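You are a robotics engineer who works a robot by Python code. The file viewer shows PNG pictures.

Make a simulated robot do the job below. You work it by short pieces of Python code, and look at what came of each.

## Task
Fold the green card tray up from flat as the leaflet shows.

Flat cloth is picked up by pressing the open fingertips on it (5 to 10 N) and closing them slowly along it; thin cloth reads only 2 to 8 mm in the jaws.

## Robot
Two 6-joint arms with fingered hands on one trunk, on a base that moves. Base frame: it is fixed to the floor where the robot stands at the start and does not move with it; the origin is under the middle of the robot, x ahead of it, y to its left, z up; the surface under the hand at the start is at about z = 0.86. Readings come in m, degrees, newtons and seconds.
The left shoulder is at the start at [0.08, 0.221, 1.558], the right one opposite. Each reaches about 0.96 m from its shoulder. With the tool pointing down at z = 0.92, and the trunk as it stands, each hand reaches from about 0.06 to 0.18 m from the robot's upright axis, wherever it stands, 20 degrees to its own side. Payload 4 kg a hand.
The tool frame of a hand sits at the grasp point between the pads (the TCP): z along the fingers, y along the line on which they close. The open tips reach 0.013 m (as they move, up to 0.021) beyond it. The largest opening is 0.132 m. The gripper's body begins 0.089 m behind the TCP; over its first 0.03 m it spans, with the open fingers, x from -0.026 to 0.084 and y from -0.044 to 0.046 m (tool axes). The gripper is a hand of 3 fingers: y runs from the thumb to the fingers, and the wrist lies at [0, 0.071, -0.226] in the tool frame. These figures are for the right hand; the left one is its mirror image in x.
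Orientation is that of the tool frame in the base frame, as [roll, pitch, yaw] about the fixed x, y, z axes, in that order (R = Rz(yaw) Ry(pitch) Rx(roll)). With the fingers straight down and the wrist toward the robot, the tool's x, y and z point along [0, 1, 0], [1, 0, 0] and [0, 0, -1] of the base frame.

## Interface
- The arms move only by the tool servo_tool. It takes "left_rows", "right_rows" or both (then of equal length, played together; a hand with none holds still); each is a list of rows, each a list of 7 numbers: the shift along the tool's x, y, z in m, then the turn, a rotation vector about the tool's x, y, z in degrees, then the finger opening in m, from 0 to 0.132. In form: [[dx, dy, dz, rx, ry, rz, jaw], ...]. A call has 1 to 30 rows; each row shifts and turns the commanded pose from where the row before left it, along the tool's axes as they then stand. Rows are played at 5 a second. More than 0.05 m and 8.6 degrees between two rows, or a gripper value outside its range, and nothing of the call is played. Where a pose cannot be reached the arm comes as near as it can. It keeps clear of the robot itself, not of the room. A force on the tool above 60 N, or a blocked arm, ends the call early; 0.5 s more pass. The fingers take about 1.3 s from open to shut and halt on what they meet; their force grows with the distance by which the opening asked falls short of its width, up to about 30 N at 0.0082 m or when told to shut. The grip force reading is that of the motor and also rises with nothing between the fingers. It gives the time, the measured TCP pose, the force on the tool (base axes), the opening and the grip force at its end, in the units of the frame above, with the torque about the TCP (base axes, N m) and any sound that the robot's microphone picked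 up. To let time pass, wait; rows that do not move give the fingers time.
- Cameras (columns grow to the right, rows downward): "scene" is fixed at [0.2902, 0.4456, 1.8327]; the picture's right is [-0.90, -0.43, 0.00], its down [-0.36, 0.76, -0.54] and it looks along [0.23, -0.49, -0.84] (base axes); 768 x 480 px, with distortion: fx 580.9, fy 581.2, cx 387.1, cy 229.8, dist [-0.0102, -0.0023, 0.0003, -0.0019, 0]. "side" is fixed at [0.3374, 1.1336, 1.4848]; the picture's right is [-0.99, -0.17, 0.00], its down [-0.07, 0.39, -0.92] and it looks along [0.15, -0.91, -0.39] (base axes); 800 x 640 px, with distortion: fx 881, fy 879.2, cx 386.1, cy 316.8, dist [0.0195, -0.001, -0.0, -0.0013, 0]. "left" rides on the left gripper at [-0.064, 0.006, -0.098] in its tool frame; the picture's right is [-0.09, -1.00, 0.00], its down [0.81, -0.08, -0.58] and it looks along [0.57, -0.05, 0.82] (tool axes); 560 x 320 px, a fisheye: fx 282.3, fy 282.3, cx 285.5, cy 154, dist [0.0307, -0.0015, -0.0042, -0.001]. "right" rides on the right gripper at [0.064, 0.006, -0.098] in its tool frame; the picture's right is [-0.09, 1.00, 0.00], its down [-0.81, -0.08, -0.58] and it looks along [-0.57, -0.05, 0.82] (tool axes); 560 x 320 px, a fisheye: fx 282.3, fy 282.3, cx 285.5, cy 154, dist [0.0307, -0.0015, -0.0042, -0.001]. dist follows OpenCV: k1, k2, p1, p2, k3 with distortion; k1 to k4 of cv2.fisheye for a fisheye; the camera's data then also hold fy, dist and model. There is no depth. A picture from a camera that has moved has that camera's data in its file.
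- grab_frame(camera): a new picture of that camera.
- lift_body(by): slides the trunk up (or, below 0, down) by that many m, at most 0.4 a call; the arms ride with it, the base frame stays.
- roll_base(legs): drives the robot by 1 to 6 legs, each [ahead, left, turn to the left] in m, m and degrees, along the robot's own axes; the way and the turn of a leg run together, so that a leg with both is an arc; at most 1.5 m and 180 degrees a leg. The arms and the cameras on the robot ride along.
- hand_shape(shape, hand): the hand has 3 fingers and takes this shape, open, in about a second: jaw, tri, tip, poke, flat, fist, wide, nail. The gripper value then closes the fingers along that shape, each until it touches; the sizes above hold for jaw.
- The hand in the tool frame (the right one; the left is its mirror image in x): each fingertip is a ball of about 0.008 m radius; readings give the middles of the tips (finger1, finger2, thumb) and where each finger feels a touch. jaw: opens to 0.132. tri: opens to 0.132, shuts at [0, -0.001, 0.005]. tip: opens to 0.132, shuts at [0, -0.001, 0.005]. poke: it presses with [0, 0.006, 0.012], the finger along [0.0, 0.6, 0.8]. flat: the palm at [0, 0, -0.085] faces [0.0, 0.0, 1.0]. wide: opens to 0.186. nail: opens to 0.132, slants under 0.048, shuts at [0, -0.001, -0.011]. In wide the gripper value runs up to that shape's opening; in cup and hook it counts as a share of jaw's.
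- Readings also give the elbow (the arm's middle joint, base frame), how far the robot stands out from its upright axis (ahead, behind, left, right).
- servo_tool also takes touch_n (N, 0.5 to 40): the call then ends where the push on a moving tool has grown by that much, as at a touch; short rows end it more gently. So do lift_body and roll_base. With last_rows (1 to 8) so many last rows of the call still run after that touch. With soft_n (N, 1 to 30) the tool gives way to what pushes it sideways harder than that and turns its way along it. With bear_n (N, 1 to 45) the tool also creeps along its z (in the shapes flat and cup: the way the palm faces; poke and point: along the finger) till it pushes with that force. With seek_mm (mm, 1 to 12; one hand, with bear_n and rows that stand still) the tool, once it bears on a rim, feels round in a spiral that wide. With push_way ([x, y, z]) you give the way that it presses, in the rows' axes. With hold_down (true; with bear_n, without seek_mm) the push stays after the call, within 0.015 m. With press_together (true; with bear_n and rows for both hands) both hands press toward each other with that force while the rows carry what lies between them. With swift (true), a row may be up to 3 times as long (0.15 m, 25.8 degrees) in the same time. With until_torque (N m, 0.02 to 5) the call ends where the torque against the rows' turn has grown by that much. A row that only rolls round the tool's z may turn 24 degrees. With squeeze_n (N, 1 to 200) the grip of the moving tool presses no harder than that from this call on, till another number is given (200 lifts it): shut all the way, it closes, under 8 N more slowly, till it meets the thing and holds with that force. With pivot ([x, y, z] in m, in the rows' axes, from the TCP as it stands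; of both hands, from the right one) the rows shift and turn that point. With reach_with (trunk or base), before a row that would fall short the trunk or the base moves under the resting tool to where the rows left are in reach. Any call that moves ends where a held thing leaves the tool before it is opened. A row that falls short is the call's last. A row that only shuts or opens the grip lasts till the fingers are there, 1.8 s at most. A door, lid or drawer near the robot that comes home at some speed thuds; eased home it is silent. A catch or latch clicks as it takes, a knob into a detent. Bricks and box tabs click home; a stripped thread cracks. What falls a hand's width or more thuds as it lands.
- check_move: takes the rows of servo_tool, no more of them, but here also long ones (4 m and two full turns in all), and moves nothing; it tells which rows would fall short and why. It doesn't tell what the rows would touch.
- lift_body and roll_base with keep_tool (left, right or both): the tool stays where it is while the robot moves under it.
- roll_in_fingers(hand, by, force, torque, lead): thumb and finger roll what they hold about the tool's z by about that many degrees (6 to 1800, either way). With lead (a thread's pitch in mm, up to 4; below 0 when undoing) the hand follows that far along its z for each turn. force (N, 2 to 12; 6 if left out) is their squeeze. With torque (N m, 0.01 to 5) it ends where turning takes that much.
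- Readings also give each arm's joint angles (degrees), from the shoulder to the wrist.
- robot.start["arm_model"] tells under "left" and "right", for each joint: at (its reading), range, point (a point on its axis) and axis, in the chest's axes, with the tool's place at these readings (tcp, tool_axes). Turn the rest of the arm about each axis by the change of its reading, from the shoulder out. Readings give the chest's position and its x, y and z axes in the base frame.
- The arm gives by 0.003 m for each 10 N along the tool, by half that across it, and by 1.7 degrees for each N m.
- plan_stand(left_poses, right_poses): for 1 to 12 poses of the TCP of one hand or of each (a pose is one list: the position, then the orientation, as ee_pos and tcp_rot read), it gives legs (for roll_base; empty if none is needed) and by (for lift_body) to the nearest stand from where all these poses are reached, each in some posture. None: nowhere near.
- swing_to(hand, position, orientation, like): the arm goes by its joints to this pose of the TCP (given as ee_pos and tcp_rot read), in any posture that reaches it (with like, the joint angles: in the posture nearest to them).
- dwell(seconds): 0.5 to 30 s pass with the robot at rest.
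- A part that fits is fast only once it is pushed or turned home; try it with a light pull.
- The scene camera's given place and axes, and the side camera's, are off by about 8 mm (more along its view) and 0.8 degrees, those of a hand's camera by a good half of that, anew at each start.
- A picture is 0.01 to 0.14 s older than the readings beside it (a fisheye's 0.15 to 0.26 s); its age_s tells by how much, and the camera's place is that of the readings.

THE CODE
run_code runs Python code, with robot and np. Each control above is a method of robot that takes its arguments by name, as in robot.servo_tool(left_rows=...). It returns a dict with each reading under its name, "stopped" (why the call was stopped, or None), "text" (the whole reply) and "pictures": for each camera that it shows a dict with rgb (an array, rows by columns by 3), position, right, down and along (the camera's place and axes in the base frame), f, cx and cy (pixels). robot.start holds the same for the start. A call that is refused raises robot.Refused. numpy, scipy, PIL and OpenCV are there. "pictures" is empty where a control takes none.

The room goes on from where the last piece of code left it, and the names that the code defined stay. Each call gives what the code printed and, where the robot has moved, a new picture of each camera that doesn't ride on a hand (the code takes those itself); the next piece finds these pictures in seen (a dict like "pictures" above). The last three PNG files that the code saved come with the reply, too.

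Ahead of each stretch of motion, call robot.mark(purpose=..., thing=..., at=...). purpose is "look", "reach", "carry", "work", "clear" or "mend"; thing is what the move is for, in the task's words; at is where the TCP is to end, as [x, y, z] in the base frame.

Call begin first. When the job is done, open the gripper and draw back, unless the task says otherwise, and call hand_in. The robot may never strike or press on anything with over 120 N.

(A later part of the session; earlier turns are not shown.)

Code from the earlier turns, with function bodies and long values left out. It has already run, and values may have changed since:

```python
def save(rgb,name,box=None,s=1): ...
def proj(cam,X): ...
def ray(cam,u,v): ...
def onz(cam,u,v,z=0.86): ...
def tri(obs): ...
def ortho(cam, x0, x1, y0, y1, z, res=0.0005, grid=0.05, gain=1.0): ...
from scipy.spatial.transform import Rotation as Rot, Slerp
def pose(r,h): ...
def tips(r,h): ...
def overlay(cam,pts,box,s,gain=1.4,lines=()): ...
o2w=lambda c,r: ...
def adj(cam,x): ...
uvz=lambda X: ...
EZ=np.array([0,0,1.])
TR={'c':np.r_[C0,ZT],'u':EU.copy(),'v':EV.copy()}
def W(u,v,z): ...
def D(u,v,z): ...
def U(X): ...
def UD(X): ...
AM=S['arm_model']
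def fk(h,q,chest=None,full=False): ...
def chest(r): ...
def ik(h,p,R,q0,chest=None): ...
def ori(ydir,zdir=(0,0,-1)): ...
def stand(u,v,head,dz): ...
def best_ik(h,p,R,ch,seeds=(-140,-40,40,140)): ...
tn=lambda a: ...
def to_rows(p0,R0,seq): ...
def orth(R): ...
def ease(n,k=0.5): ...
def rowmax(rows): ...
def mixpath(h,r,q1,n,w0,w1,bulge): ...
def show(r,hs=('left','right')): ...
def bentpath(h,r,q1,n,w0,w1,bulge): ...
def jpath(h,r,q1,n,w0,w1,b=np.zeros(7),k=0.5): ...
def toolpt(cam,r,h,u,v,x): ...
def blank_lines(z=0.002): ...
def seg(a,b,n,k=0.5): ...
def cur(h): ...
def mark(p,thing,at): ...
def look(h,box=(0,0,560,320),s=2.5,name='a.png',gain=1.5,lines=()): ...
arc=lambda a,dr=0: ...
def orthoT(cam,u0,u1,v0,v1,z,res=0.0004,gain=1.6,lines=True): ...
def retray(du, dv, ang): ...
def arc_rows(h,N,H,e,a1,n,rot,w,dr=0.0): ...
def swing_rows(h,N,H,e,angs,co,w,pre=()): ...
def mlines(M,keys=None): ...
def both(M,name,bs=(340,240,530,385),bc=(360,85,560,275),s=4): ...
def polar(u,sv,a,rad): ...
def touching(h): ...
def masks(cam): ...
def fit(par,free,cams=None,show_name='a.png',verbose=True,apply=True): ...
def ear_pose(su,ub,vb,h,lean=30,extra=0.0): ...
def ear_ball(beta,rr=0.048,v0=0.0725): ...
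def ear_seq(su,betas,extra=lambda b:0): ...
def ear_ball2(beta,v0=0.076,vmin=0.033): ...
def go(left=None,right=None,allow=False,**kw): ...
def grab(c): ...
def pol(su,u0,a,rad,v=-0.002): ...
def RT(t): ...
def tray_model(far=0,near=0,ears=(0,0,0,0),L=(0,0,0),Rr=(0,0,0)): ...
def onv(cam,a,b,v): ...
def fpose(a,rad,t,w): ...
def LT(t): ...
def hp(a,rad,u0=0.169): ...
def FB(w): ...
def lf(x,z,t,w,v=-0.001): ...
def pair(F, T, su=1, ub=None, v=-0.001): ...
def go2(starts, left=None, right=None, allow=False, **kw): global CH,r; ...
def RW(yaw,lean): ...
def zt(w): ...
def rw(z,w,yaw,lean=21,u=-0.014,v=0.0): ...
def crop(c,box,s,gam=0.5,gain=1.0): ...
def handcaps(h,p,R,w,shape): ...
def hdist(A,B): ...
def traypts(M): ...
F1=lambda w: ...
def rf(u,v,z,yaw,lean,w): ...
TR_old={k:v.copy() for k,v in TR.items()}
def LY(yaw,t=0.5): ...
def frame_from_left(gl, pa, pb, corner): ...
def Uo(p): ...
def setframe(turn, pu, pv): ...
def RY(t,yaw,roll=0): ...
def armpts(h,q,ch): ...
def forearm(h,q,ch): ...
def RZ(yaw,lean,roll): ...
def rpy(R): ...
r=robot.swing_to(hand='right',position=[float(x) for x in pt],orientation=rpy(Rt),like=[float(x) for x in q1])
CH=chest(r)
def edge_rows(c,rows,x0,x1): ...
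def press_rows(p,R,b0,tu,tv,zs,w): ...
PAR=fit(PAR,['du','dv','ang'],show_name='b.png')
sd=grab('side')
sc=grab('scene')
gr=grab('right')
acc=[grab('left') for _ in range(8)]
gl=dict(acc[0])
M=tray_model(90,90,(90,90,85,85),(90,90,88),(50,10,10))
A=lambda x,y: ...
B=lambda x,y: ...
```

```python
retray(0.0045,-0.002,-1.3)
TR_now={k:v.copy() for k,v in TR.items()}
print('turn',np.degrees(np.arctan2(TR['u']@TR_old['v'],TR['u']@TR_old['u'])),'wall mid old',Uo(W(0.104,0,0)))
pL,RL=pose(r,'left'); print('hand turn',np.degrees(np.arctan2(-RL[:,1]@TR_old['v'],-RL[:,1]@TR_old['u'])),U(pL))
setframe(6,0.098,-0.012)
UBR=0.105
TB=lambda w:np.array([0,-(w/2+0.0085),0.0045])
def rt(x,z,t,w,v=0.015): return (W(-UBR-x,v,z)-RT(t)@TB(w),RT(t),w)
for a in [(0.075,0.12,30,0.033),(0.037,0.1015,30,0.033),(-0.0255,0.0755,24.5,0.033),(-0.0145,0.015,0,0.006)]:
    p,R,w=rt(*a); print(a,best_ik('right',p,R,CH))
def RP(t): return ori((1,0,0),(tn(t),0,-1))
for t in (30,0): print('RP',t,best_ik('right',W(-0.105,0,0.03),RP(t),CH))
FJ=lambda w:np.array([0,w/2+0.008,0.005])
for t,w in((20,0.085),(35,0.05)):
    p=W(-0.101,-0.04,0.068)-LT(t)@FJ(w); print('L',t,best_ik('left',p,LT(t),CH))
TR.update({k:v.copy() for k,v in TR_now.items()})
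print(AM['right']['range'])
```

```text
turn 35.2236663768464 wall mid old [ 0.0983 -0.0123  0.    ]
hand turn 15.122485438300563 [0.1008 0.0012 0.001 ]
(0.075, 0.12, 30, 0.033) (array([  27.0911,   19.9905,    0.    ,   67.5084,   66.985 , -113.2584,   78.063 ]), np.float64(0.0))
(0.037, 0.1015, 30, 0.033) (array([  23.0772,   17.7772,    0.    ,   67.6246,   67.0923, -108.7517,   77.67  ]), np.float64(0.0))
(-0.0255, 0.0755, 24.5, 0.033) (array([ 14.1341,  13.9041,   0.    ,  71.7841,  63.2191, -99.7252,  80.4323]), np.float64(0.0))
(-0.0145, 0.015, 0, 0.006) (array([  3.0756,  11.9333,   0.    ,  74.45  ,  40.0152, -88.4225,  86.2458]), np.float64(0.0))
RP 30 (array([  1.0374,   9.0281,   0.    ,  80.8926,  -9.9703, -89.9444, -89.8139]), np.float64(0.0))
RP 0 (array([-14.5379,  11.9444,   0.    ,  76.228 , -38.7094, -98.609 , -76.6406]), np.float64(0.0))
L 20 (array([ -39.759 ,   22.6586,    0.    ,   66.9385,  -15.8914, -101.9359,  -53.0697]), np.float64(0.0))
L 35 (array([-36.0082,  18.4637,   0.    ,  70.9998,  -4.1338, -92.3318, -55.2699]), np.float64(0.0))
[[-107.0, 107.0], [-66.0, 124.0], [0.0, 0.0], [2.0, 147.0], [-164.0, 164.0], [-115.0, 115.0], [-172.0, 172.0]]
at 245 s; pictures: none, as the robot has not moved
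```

```python
pL,RL=pose(r,'left')
p1=pL+0.002*TR_now['u']
setframe(1.5,0.098,-0.012); RL2=LT(0.3); p2=W(0.1035,0.0,0.001)
setframe(5.5,0.098,-0.012)
ws=[0.0155,0.0135,0.0115,0.0095,0.0078,0.006,0.004,0.002,0.0]
Lseq=[(pL+(p1-pL)*min(1,(i+1)/3),RL,w) for i,w in enumerate(ws)]
Lseq+=seg((p1,RL,0.0),(p2,RL2,0.0),11)
hov=rt(0.078,0.135,22,0.04)
c0=cur('right'); N=len(Lseq)
Rseq=[]
rv=Rot.from_matrix(c0[1].T@hov[1]).as_rotvec()
ctrl=(c0[0]+hov[0])/2+0.05*TR['v']+0.035*EZ
for t in ease(N,0.5):
    Rseq.append(((1-t)**2*c0[0]+2*t*(1-t)*ctrl+t*t*hov[0],c0[1]@Rot.from_rotvec(rv*t).as_matrix(),c0[2]+(hov[2]-c0[2])*t))
print(N,rowmax(to_rows(*c0[:2],Rseq)),rowmax(to_rows(pL,RL,Lseq)))
M=tray_model(90,90,(90,90,85,85),(90,90,88),(50,10,10))
for i,(a,b) in enumerate(zip(Lseq,Rseq)):
    turn=np.interp(i,[1,5,9,19],[35,19,19,5.5]); setframe(turn,0.098,-0.012)
    H=handcaps('right',*b,'wide')
    print(i,Uo(b[0]).round(3),hdist(H,handcaps('left',*a,'nail')),hdist(H,traypts(M)),'zmin',round((H[:,2]-H[:,3]).min()-0.86,3))
setframe(5.5,0.098,-0.012)
print(robot.check_move(left_rows=to_rows(pL,RL,Lseq),right_rows=to_rows(*c0[:2],Rseq))['text'])
```

```text
20 (np.float64(0.0196), np.float64(6.39)) (np.float64(0.0007), np.float64(1.55))
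0 [0.053 0.109 0.105] (0.0294, np.int64(3), np.int64(10)) (0.0229, np.int64(0), np.int64(100)) zmin 0.07
1 [0.043 0.107 0.108] (0.0305, np.int64(3), np.int64(10)) (0.0251, np.int64(0), np.int64(100)) zmin 0.075
2 [0.031 0.105 0.112] (0.0343, np.int64(3), np.int64(10)) (0.0301, np.int64(0), np.int64(38)) zmin 0.082
3 [0.018 0.102 0.115] (0.0413, np.int64(3), np.int64(10)) (0.0344, np.int64(0), np.int64(39)) zmin 0.084
4 [0.003 0.098 0.119] (0.0498, np.int64(3), np.int64(10)) (0.0375, np.int64(0), np.int64(40)) zmin 0.085
5 [-0.012  0.093  0.123] (0.06, np.int64(3), np.int64(10)) (0.0389, np.int64(0), np.int64(41)) zmin 0.087
6 [-0.028  0.088  0.126] (0.073, np.int64(3), np.int64(10)) (0.0431, np.int64(0), np.int64(42)) zmin 0.089
7 [-0.045  0.082  0.129] (0.0862, np.int64(3), np.int64(10)) (0.0473, np.int64(0), np.int64(43)) zmin 0.091
8 [-0.063  0.074  0.131] (0.0961, np.int64(3), np.int64(11)) (0.0511, np.int64(0), np.int64(44)) zmin 0.093
9 [-0.08   0.066  0.133] (0.1068, np.int64(3), np.int64(11)) (0.0545, np.int64(0), np.int64(45)) zmin 0.094
10 [-0.097  0.057  0.134] (0.108, np.int64(6), np.int64(11)) (0.0542, np.int64(0), np.int64(46)) zmin 0.096
11 [-0.115  0.048  0.135] (0.1084, np.int64(6), np.int64(11)) (0.0471, np.int64(4), np.int64(150)) zmin 0.098
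12 [-0.131  0.038  0.135] (0.1114, np.int64(6), np.int64(11)) (0.0303, np.int64(3), np.int64(150)) zmin 0.099
13 [-0.147  0.027  0.135] (0.117, np.int64(6), np.int64(11)) (0.0121, np.int64(3), np.int64(150)) zmin 0.1
14 [-0.162  0.017  0.135] (0.1226, np.int64(7), np.int64(11)) (0.005, np.int64(3), np.int64(150)) zmin 0.101
15 [-0.176  0.006  0.134] (0.1277, np.int64(7), np.int64(11)) (0.0157, np.int64(3), np.int64(151)) zmin 0.101
16 [-0.189 -0.003  0.132] (0.1341, np.int64(7), np.int64(11)) (0.0294, np.int64(3), np.int64(151)) zmin 0.102
17 [-0.2   -0.013  0.131] (0.1414, np.int64(7), np.int64(11)) (0.0251, np.int64(6), np.int64(151)) zmin 0.102
18 [-0.209 -0.021  0.13 ] (0.1487, np.int64(7), np.int64(11)) (0.0243, np.int64(6), np.int64(152)) zmin 0.102
19 [-0.217 -0.027  0.128] (0.1554, np.int64(7), np.int64(11)) (0.0264, np.int64(6), np.int64(152)) zmin 0.102
every row is in reach
left fingertips at the last pose, as now bent (base frame): [[0.49, -0.23, 0.872], [0.514, -0.236, 0.872], [0.509, -0.199, 0.873]]
right fingertips at the last pose, as now bent (base frame): [[0.439, -0.573, 0.965], [0.416, -0.566, 0.965], [0.452, -0.479, 1.004]]
at 245 s; pictures: scene, side
```

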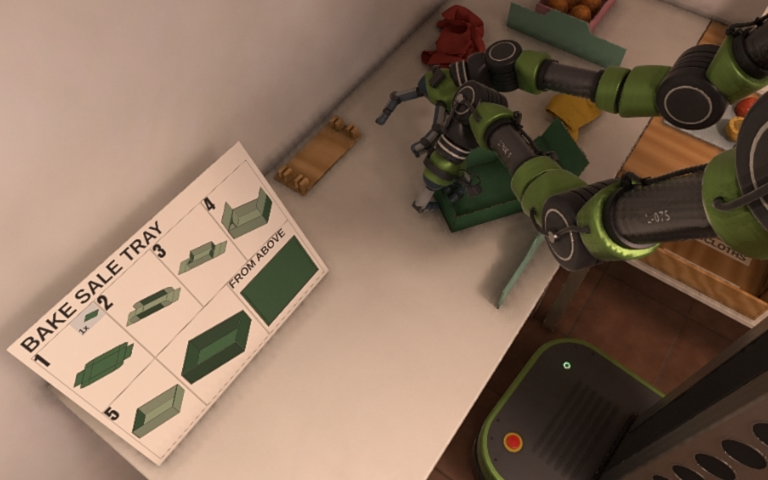

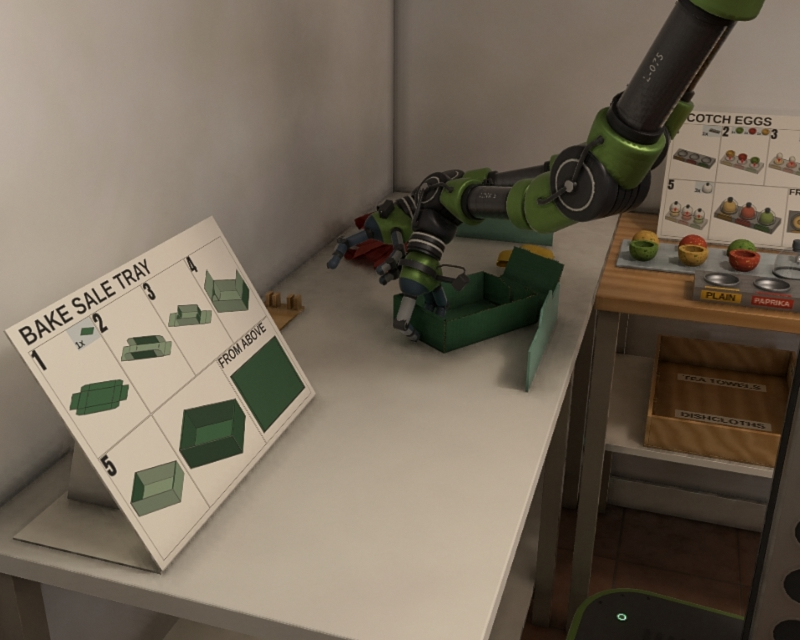

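```python
Rseq=[]
k1=c0[0]+(hov[0]-c0[0])*0.3+0.03*TR['v']+0.025*EZ; k2=c0[0]+(hov[0]-c0[0])*0.85+0.02*TR['v']+0.05*EZ
for t in ease(N,0.5):
    Rseq.append(((1-t)**3*c0[0]+3*t*(1-t)**2*k1+3*t*t*(1-t)*k2+t**3*hov[0],c0[1]@Rot.from_rotvec(rv*t).as_matrix(),c0[2]+(hov[2]-c0[2])*t))
dm=[]
for i,(a,b) in enumerate(zip(Lseq,Rseq)):
    turn=np.interp(i,[1,5,9,19],[35,19,19,5.5]); setframe(turn,0.098,-0.012)
    dm.append(hdist(handcaps('right',*b,'wide'),traypts(M))[0])
setframe(5.5,0.098,-0.012); print(dm)
assert min(dm)>0.015
mark('mend','green card tray: turn it back from the screen, right hand to the right inner wall',p2)
go(left=Lseq,right=Rseq,squeeze_n=10,allow=True); show(r)
sd=grab('side'); sc=grab('scene')
both(M,'a.png',bs=(330,200,560,400),bc=(350,60,600,290))
```

```text
[0.0231, 0.0252, 0.0305, 0.0351, 0.0387, 0.0409, 0.0458, 0.0505, 0.055, 0.059, 0.055, 0.0367, 0.0223, 0.0197, 0.0268, 0.0362, 0.0354, 0.031, 0.0282, 0.0264]
  >> left_touch: [[-0.0102, 0.002, -0.0108], [0.012, 0.004, -0.0113], [-0.0011, -0.0025, -0.0132]]
t 249.6 stopped: None {'left_touch': [[-0.0102, 0.002, -0.0108], [0.012, 0.004, -0.0113], [-0.0011, -0.0025, -0.0132]]}
  left nail uvz [0.1025 0.0008 0.0004] y [-1.    0.07  0.01] z [-0.01  0.   -1.  ] F [-1.  -0.3  0. ] w 0.004 g 10.1 q [-29.9, 24.5, 0.0, 53.0, -32.7, -99.9, -55.9]
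    tips [[0.094, -0.0107, 0.0127], [0.0932, 0.0131, 0.0112], [0.1131, -0.0004, 0.0134]]
  right wide uvz [-0.2105  0.0168  0.1283] y [-0.93 -0.   -0.37] z [ 0.37 -0.   -0.93] F [-0.2  0.3  1.2] w 0.0395 g 0.1 q [25.0, 18.6, 0.0, 76.2, 61.4, -113.6, 82.6]
    tips [[-0.2346, 0.028, 0.1124], [-0.2341, 0.0043, 0.1134], [-0.1821, 0.0173, 0.1346]]
at 250 s; pictures: scene, side, a.png
```

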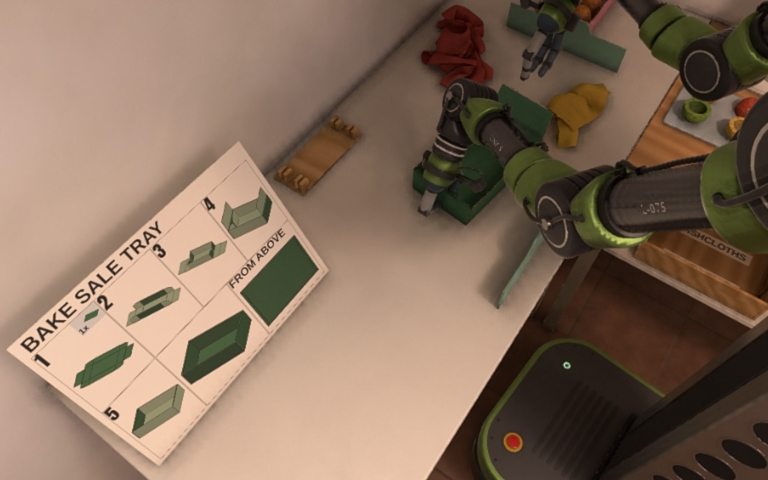

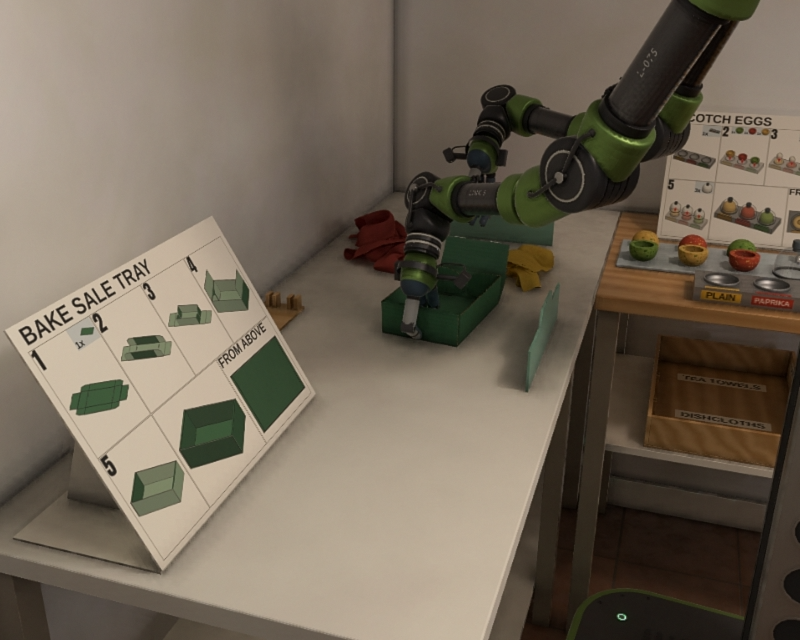

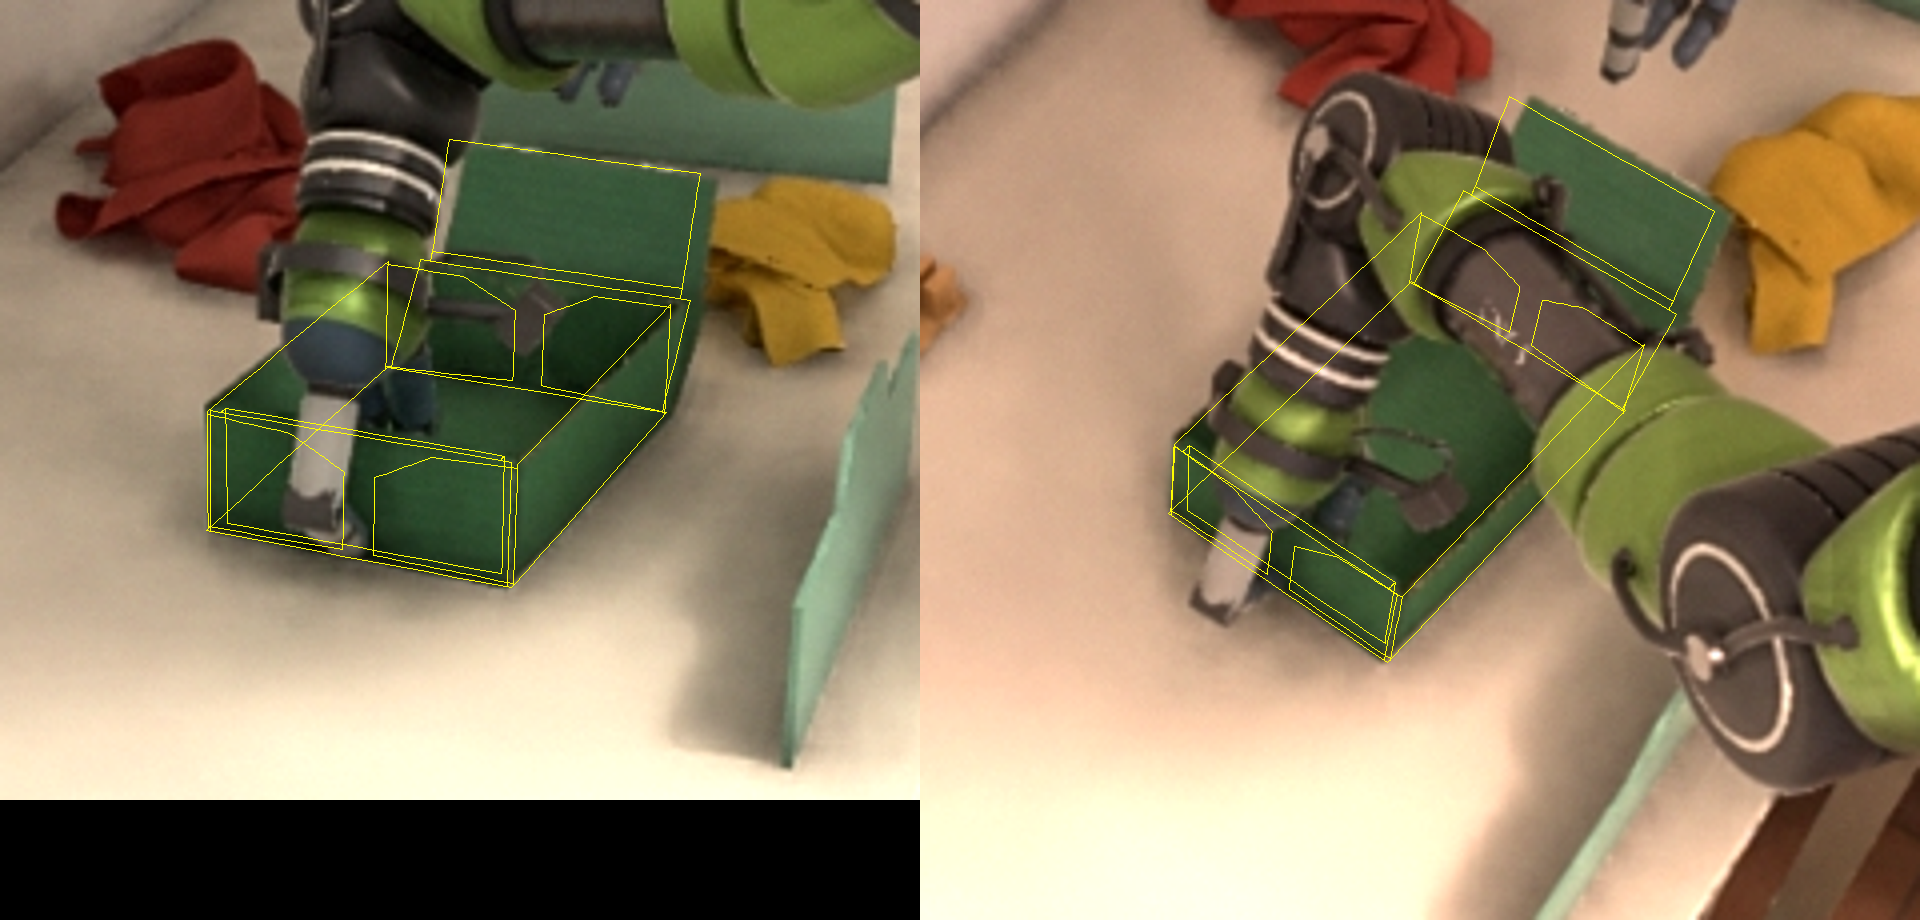

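```python
PAR.update(R0=50,R1=10,R2=10)
PAR=fit(PAR,['du','dv','ang','R0','R1','R2'])
print('turn',np.degrees(np.arctan2(TR['u']@TR_old['v'],TR['u']@TR_old['u']))); show(r)
def avg(c,n=5):
    acc=[grab(c) for _ in range(n)]; g=dict(acc[-1]); g['rgb']=np.mean([a['rgb'].astype(np.float32) for a in acc],0); return g
def MM(d): return tray_model(d['far'],d['near'],[d['e%d'%i] for i in range(4)],[d['L%d'%i] for i in range(3)],[d['R%d'%i] for i in range(3)])
gr=avg('right'); gl=avg('left')
save(overlay(gr,[],(0,0,560,320),3,1.8,mlines(MM(PAR))),'b.png')
save(overlay(gl,[],(0,0,560,320),3,1.8,mlines(MM(PAR))),'c.png')
```

```text
{'du': -0.0024, 'dv': -0.0022, 'ang': 2.4, 'R0': 51.3, 'R1': 5.0, 'R2': 10.0}
turn 7.856272347167911
t 249.6 stopped: None {'left_touch': [[-0.0102, 0.002, -0.0108], [0.012, 0.004, -0.0113], [-0.0011, -0.0025, -0.0132]]}
  left nail uvz [ 0.1049 -0.0013  0.0004] y [-0.99  0.11  0.01] z [-0.01  0.   -1.  ] F [-1.  -0.3  0. ] w 0.004 g 10.1 q [-29.9, 24.5, 0.0, 53.0, -32.7, -99.9, -55.9]
    tips [[0.096, -0.0125, 0.0127], [0.0962, 0.0113, 0.0112], [0.1155, -0.0029, 0.0134]]
  right wide uvz [-0.2071  0.0276  0.1283] y [-0.93  0.03 -0.37] z [ 0.37 -0.02 -0.93] F [-0.2  0.3  1.2] w 0.0395 g 0.1 q [25.0, 18.6, 0.0, 76.2, 61.4, -113.6, 82.6]
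    tips [[-0.2308, 0.0397, 0.1124], [-0.2312, 0.016, 0.1134], [-0.1787, 0.0269, 0.1346]]
at 250 s; pictures: a.png, b.png, c.png
```

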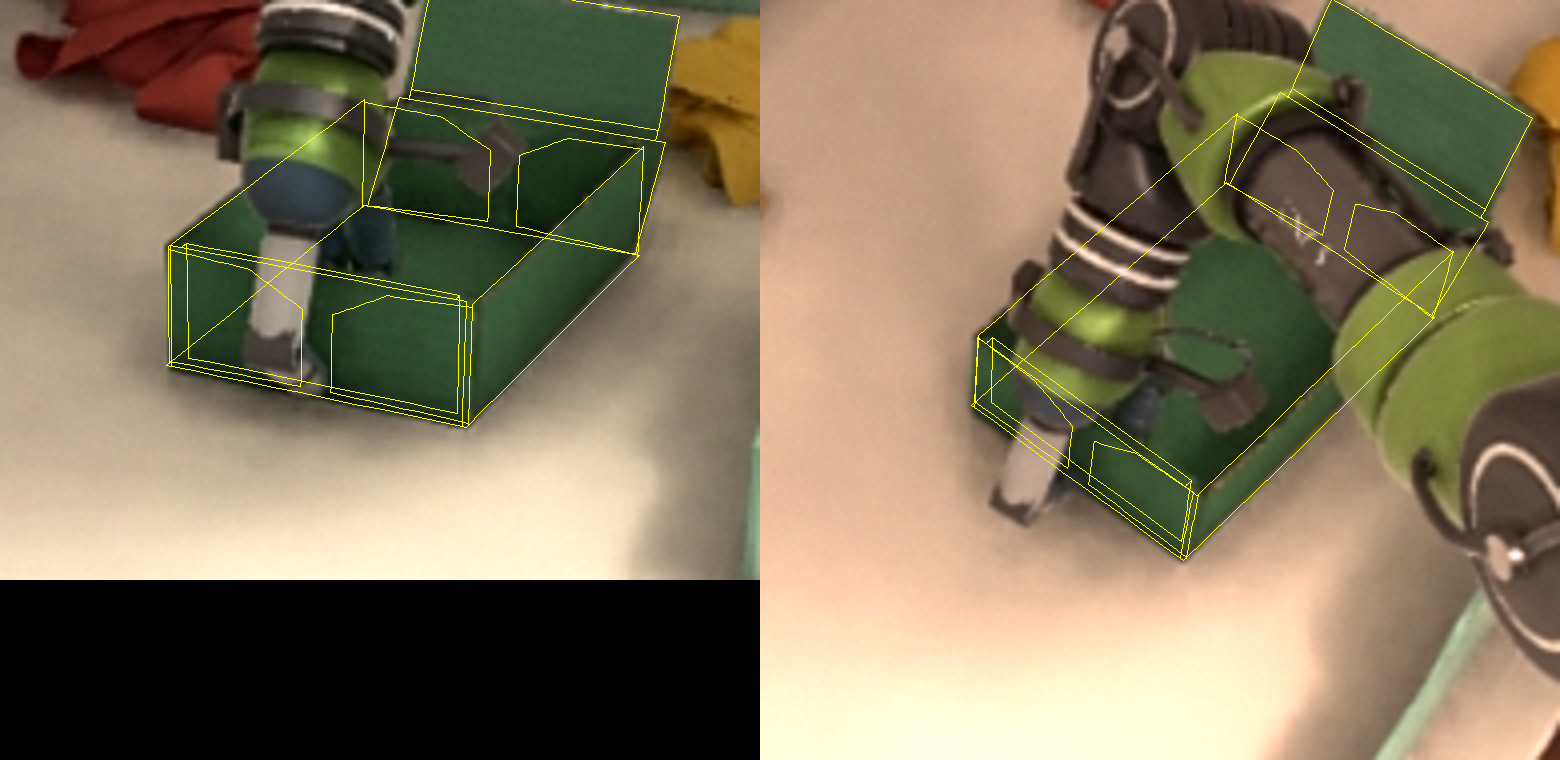

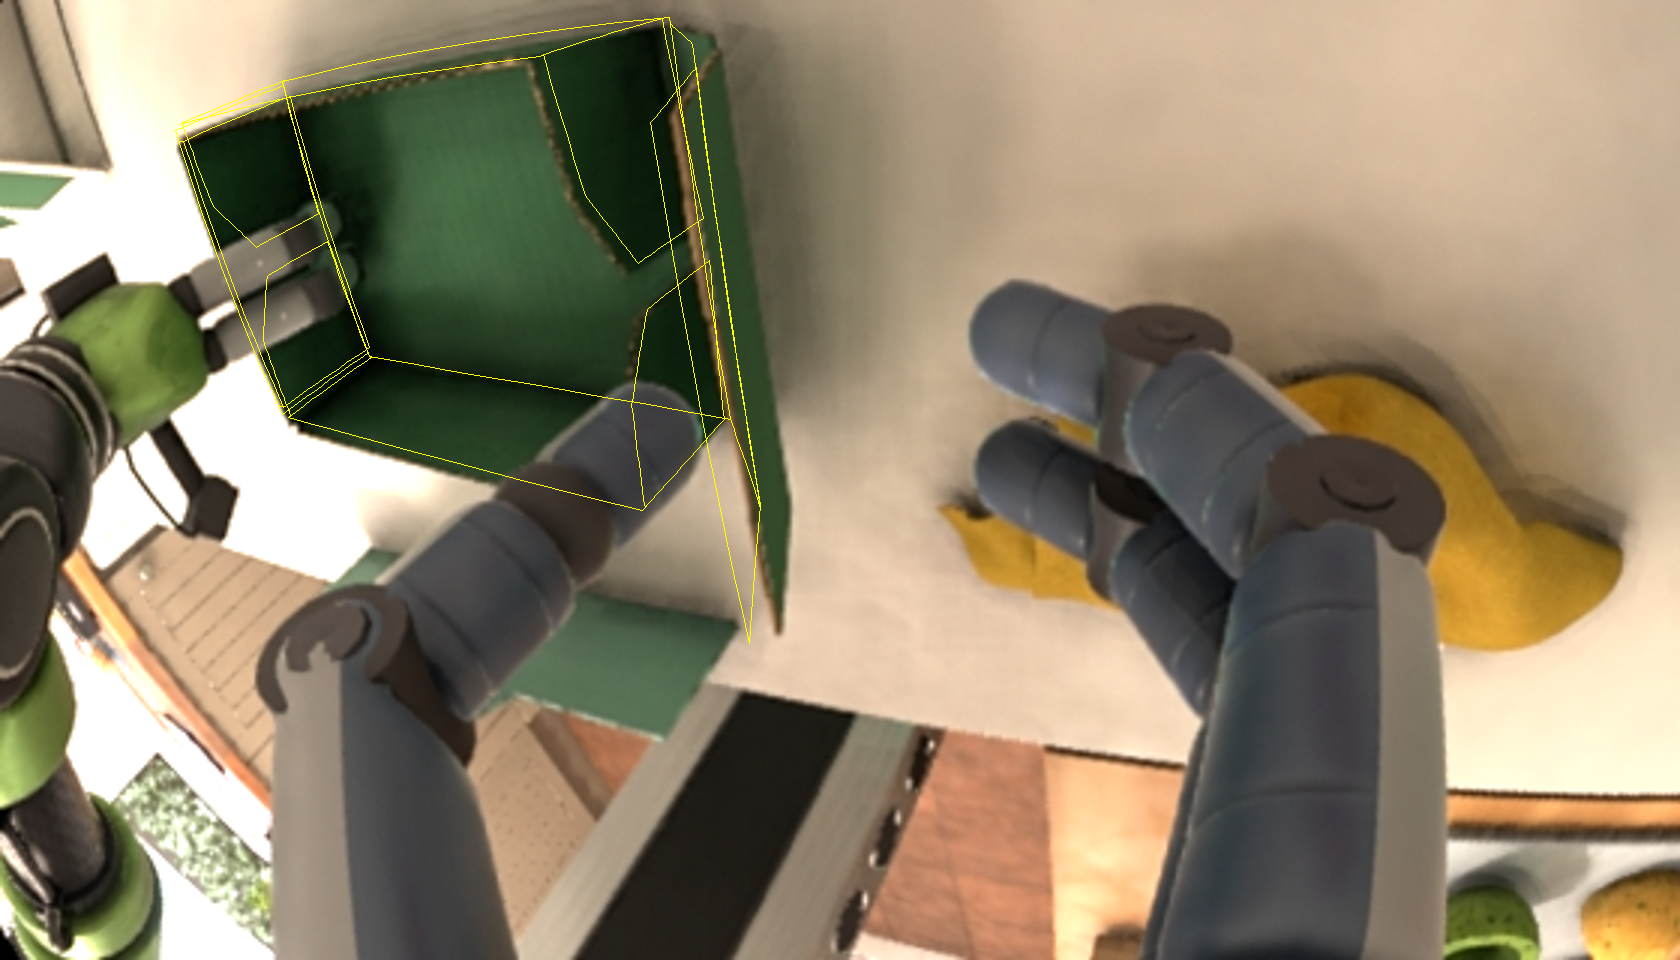

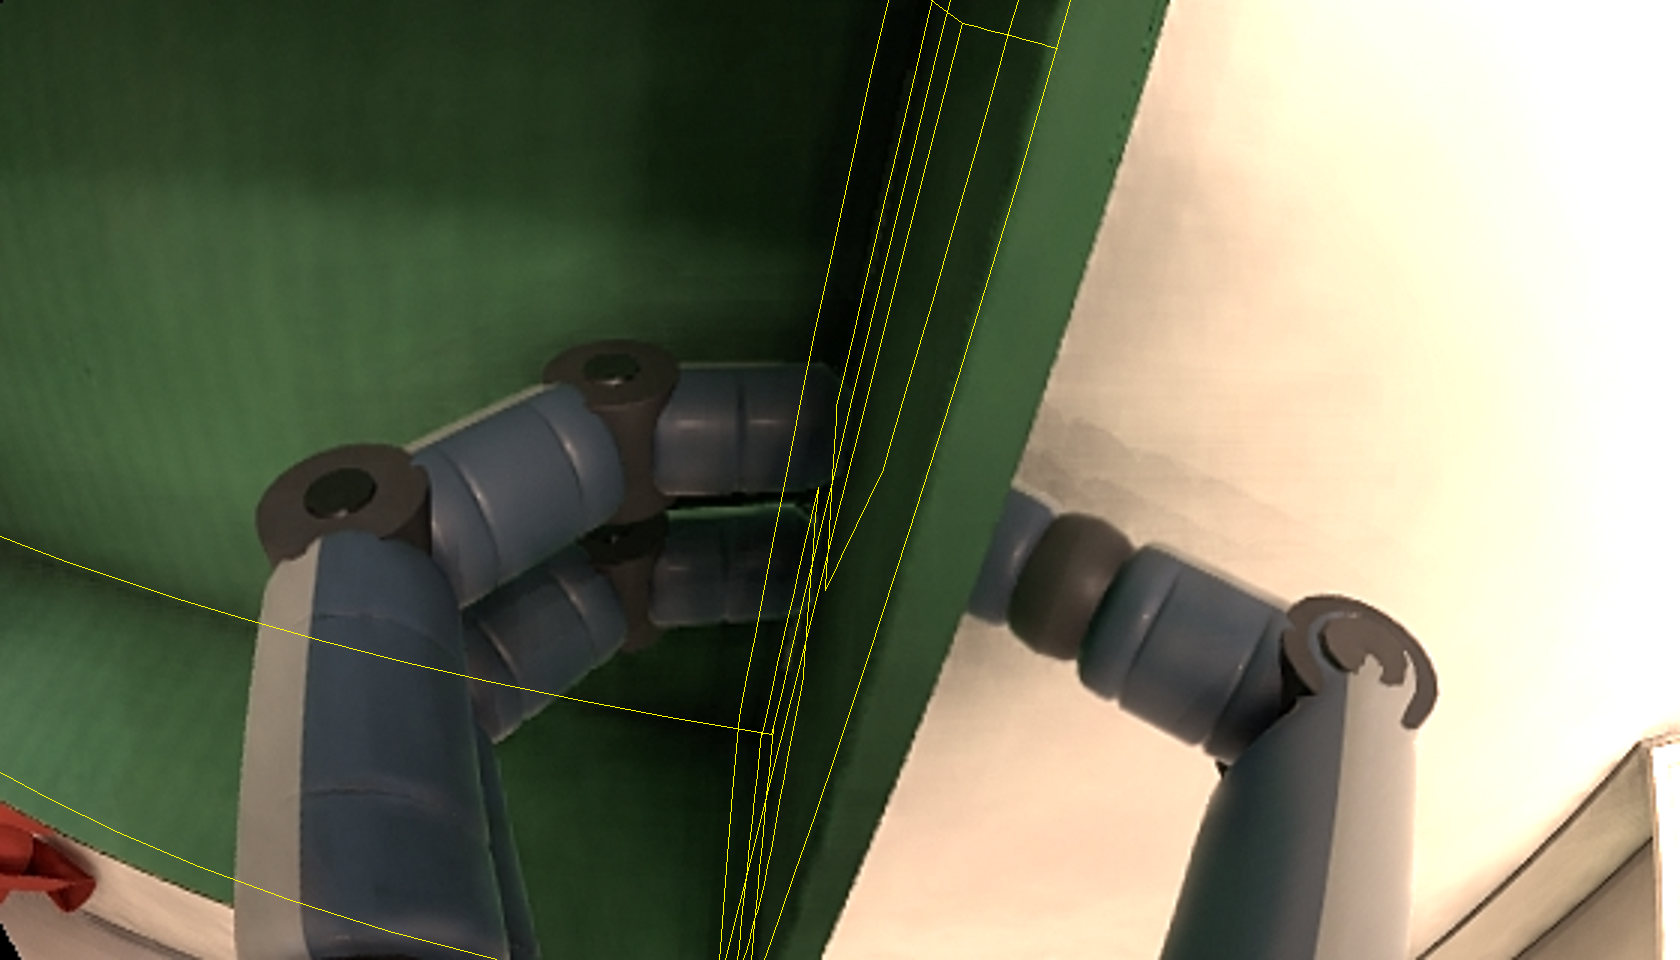

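```python
save(crop(gr,(150,0,290,120),8,0.6,1.3),'a.png')
save(crop(gr,(170,90,290,220),8,0.6,1.3),'b.png')
P3=lambda x,y:(x/3-0.5,y/3-0.5)
print('cam',U(gr['position']))
for nm,z,pts in (('far top',0.058,[P3(533,62),P3(400,87),P3(300,107),P3(182,143)]),('near top',0.058,[P3(298,428),P3(470,480)]),('ear top',0.055,[P3(545,110),P3(578,210)]),('ear tip',0.04,[P3(627,272),P3(640,315)])):
    print(nm,[U(onz(gr,a,b,0.86+z)).round(4).tolist() for a,b in pts])
for nm,v,pts in (('edge far',0.063,[P3(675,105)]),('edge near',-0.063,[P3(778,633)]),('crease far',0.063,[P3(718,52)]),('crease near',-0.065,[P3(791,498)])):
    print(nm,[onv(gr,a,b,v).round(4).tolist() for a,b in pts])
print({k:v[[1,2]].round(4).tolist() for k,v in MM(PAR).items() if k[0]=='R'})
```

```text
cam [-0.2507  0.0929  0.216 ]
far top [[-0.1022, 0.0688, 0.058], [-0.0497, 0.067, 0.058], [0.0043, 0.0662, 0.058], [0.102, 0.0621, 0.058]]
near top [[0.0945, -0.0736, 0.058], [-0.0233, -0.0754, 0.058]]
ear top [[-0.1003, 0.0558, 0.055], [-0.1047, 0.0287, 0.055]]
ear tip [[-0.1045, 0.0043, 0.04], [-0.106, -0.0093, 0.04]]
edge far [[-0.1621, 0.063, 0.0874]]
edge near [[-0.1706, -0.063, 0.0942]]
crease far [[-0.1368, 0.063, 0.0289]]
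crease near [[-0.1493, -0.065, 0.0417]]
{'Ro': [[-0.1403, 0.068, 0.0456], [-0.1403, -0.068, 0.0456]], 'Rs': [[-0.1431, 0.063, 0.0497], [-0.1431, -0.063, 0.0497]], 'Ri': [[-0.1651, 0.063, 0.0996], [-0.1651, -0.063, 0.0996]]}
at 250 s; pictures: a.png, b.png
```

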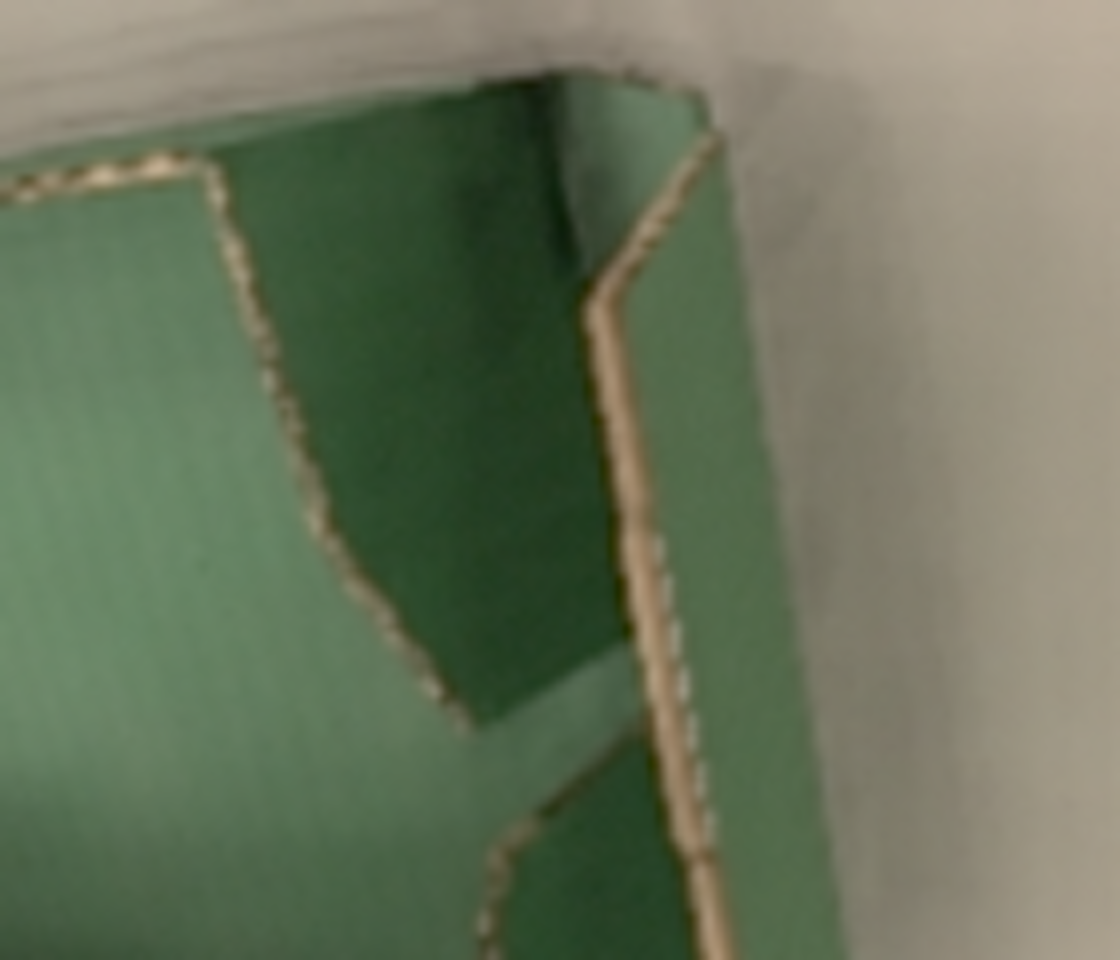

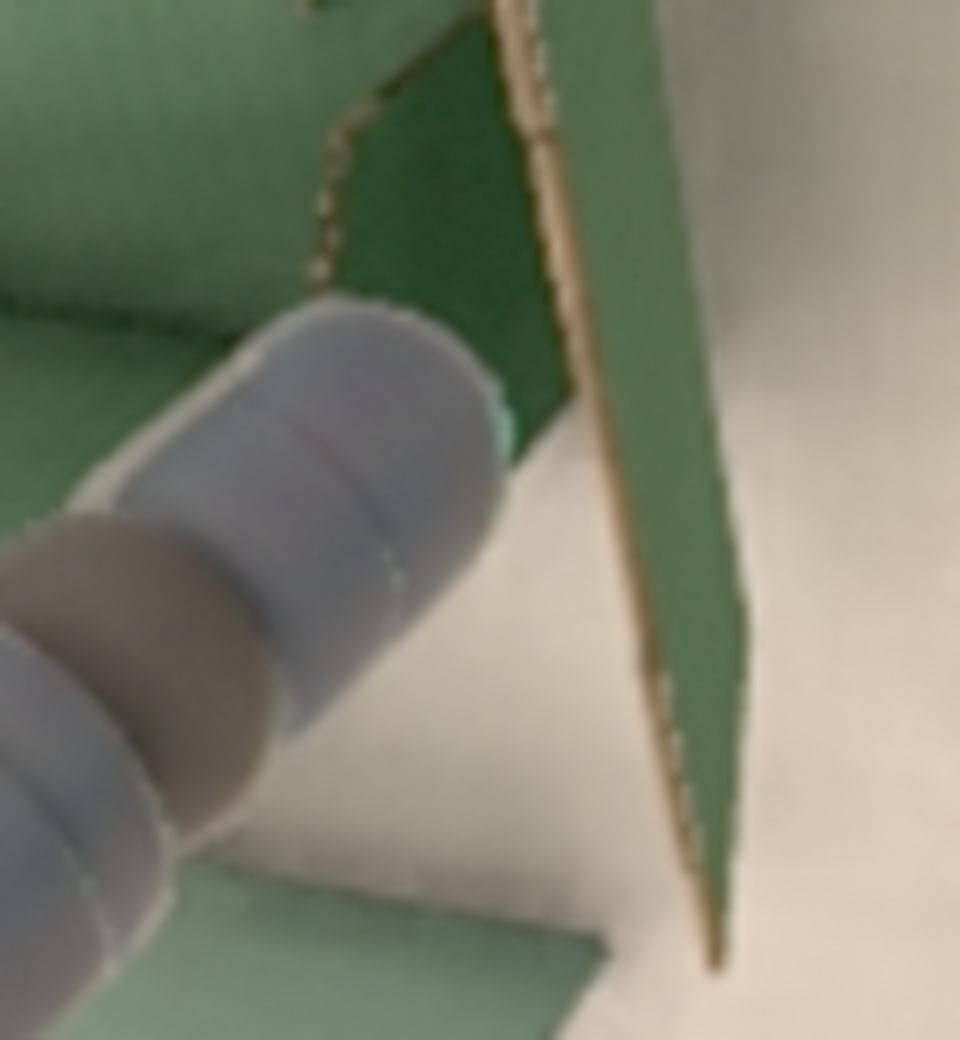

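```python
retray(0,-0.004,-0.7); UBR=0.1045
from scipy.interpolate import PchipInterpolator
def rt(x,z,t,w,v=0.02): return (W(-UBR-x,v,z)-RT(t)@TB(w),RT(t),w)
def spline(keys,step):
    K=np.array(keys,float); s=np.r_[0,np.cumsum(np.linalg.norm(np.diff(K[:,:2],axis=0),axis=1))]
    n=int(np.ceil(s[-1]/step)); f=PchipInterpolator(s,K); return f(np.linspace(0,s[-1],n+1)[1:])
tb=U(tips(r,'right')[2]); x0=-UBR-tb[0]; print(x0,tb)
keys=[(x0,tb[2],21.7,0.04,tb[1]),(0.079,0.118,19,0.037,0.028),(0.078,0.104,17,0.034,0.024),(0.068,0.097,15,0.032,0.021),(0.037,0.098,15,0.03,0.02),(0.012,0.0995,15,0.03,0.02),(-0.008,0.0995,15,0.03,0.02),(-0.023,0.094,15,0.03,0.02)]
S=[rt(*k) for k in spline(keys,0.007)]
print(len(S),rowmax(to_rows(*pose(r,'right'),S)))
mark('work','right inner wall of the green card tray: fold over',S[-1][0])
go(right=S,touch_n=8,allow=True); show(r)
sd=grab('side'); sc=grab('scene'); gr=avg('right',3)
M=tray_model(90,90,(90,90,90,90),(90,90,88),(90,25,25))
both(M,'a.png',bs=(370,200,560,370),bc=(380,60,600,250))
save(overlay(gr,[],(0,0,560,320),3,1.8,mlines(M,['Ro','Rs','Ri','far','near'])),'b.png')
```

```text
0.07460692221347405 [-0.1791  0.0287  0.1346]
20 (np.float64(0.0079), np.float64(1.95))
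  >> left_touch: [[-0.0084, 0.0019, -0.0099], [0.0118, 0.0038, -0.0109], [-0.0011, -0.0038, -0.0121]]
  >> right_touch: [-, -, [-0.0033, -0.0258, 0.0146]]
t 256.3 stopped: None {'left_touch': [[-0.0084, 0.0019, -0.0099], [0.0118, 0.0038, -0.0109], [-0.0011, -0.0038, -0.0121]], 'right_touch': [None, None, [-0.0033, -0.0258, 0.0146]]}
  left nail uvz [0.1061 0.0033 0.0014] y [-0.99  0.1   0.01] z [-0.01  0.   -1.  ] F [ 0.4 -1.1  2.8] w 0.0038 g 10.2 q [-30.0, 24.5, 0.0, 52.9, -32.7, -99.9, -55.8]
    tips [[0.0976, -0.0077, 0.0148], [0.0972, 0.0158, 0.0122], [0.117, 0.0018, 0.0132]]
  right wide uvz [-0.1058  0.0189  0.0928] y [-0.96  0.   -0.26] z [ 0.26 -0.   -0.96] F [-1.5 -0.2  0.1] w 0.0315 g 0.0 q [11.1, 11.1, 0.0, 83.3, 55.3, -99.7, 88.5]
    tips [[-0.1265, 0.0312, 0.0823], [-0.1276, 0.0065, 0.081], [-0.0823, 0.0186, 0.0948]]
at 257 s; pictures: scene, side, a.png, b.png
```

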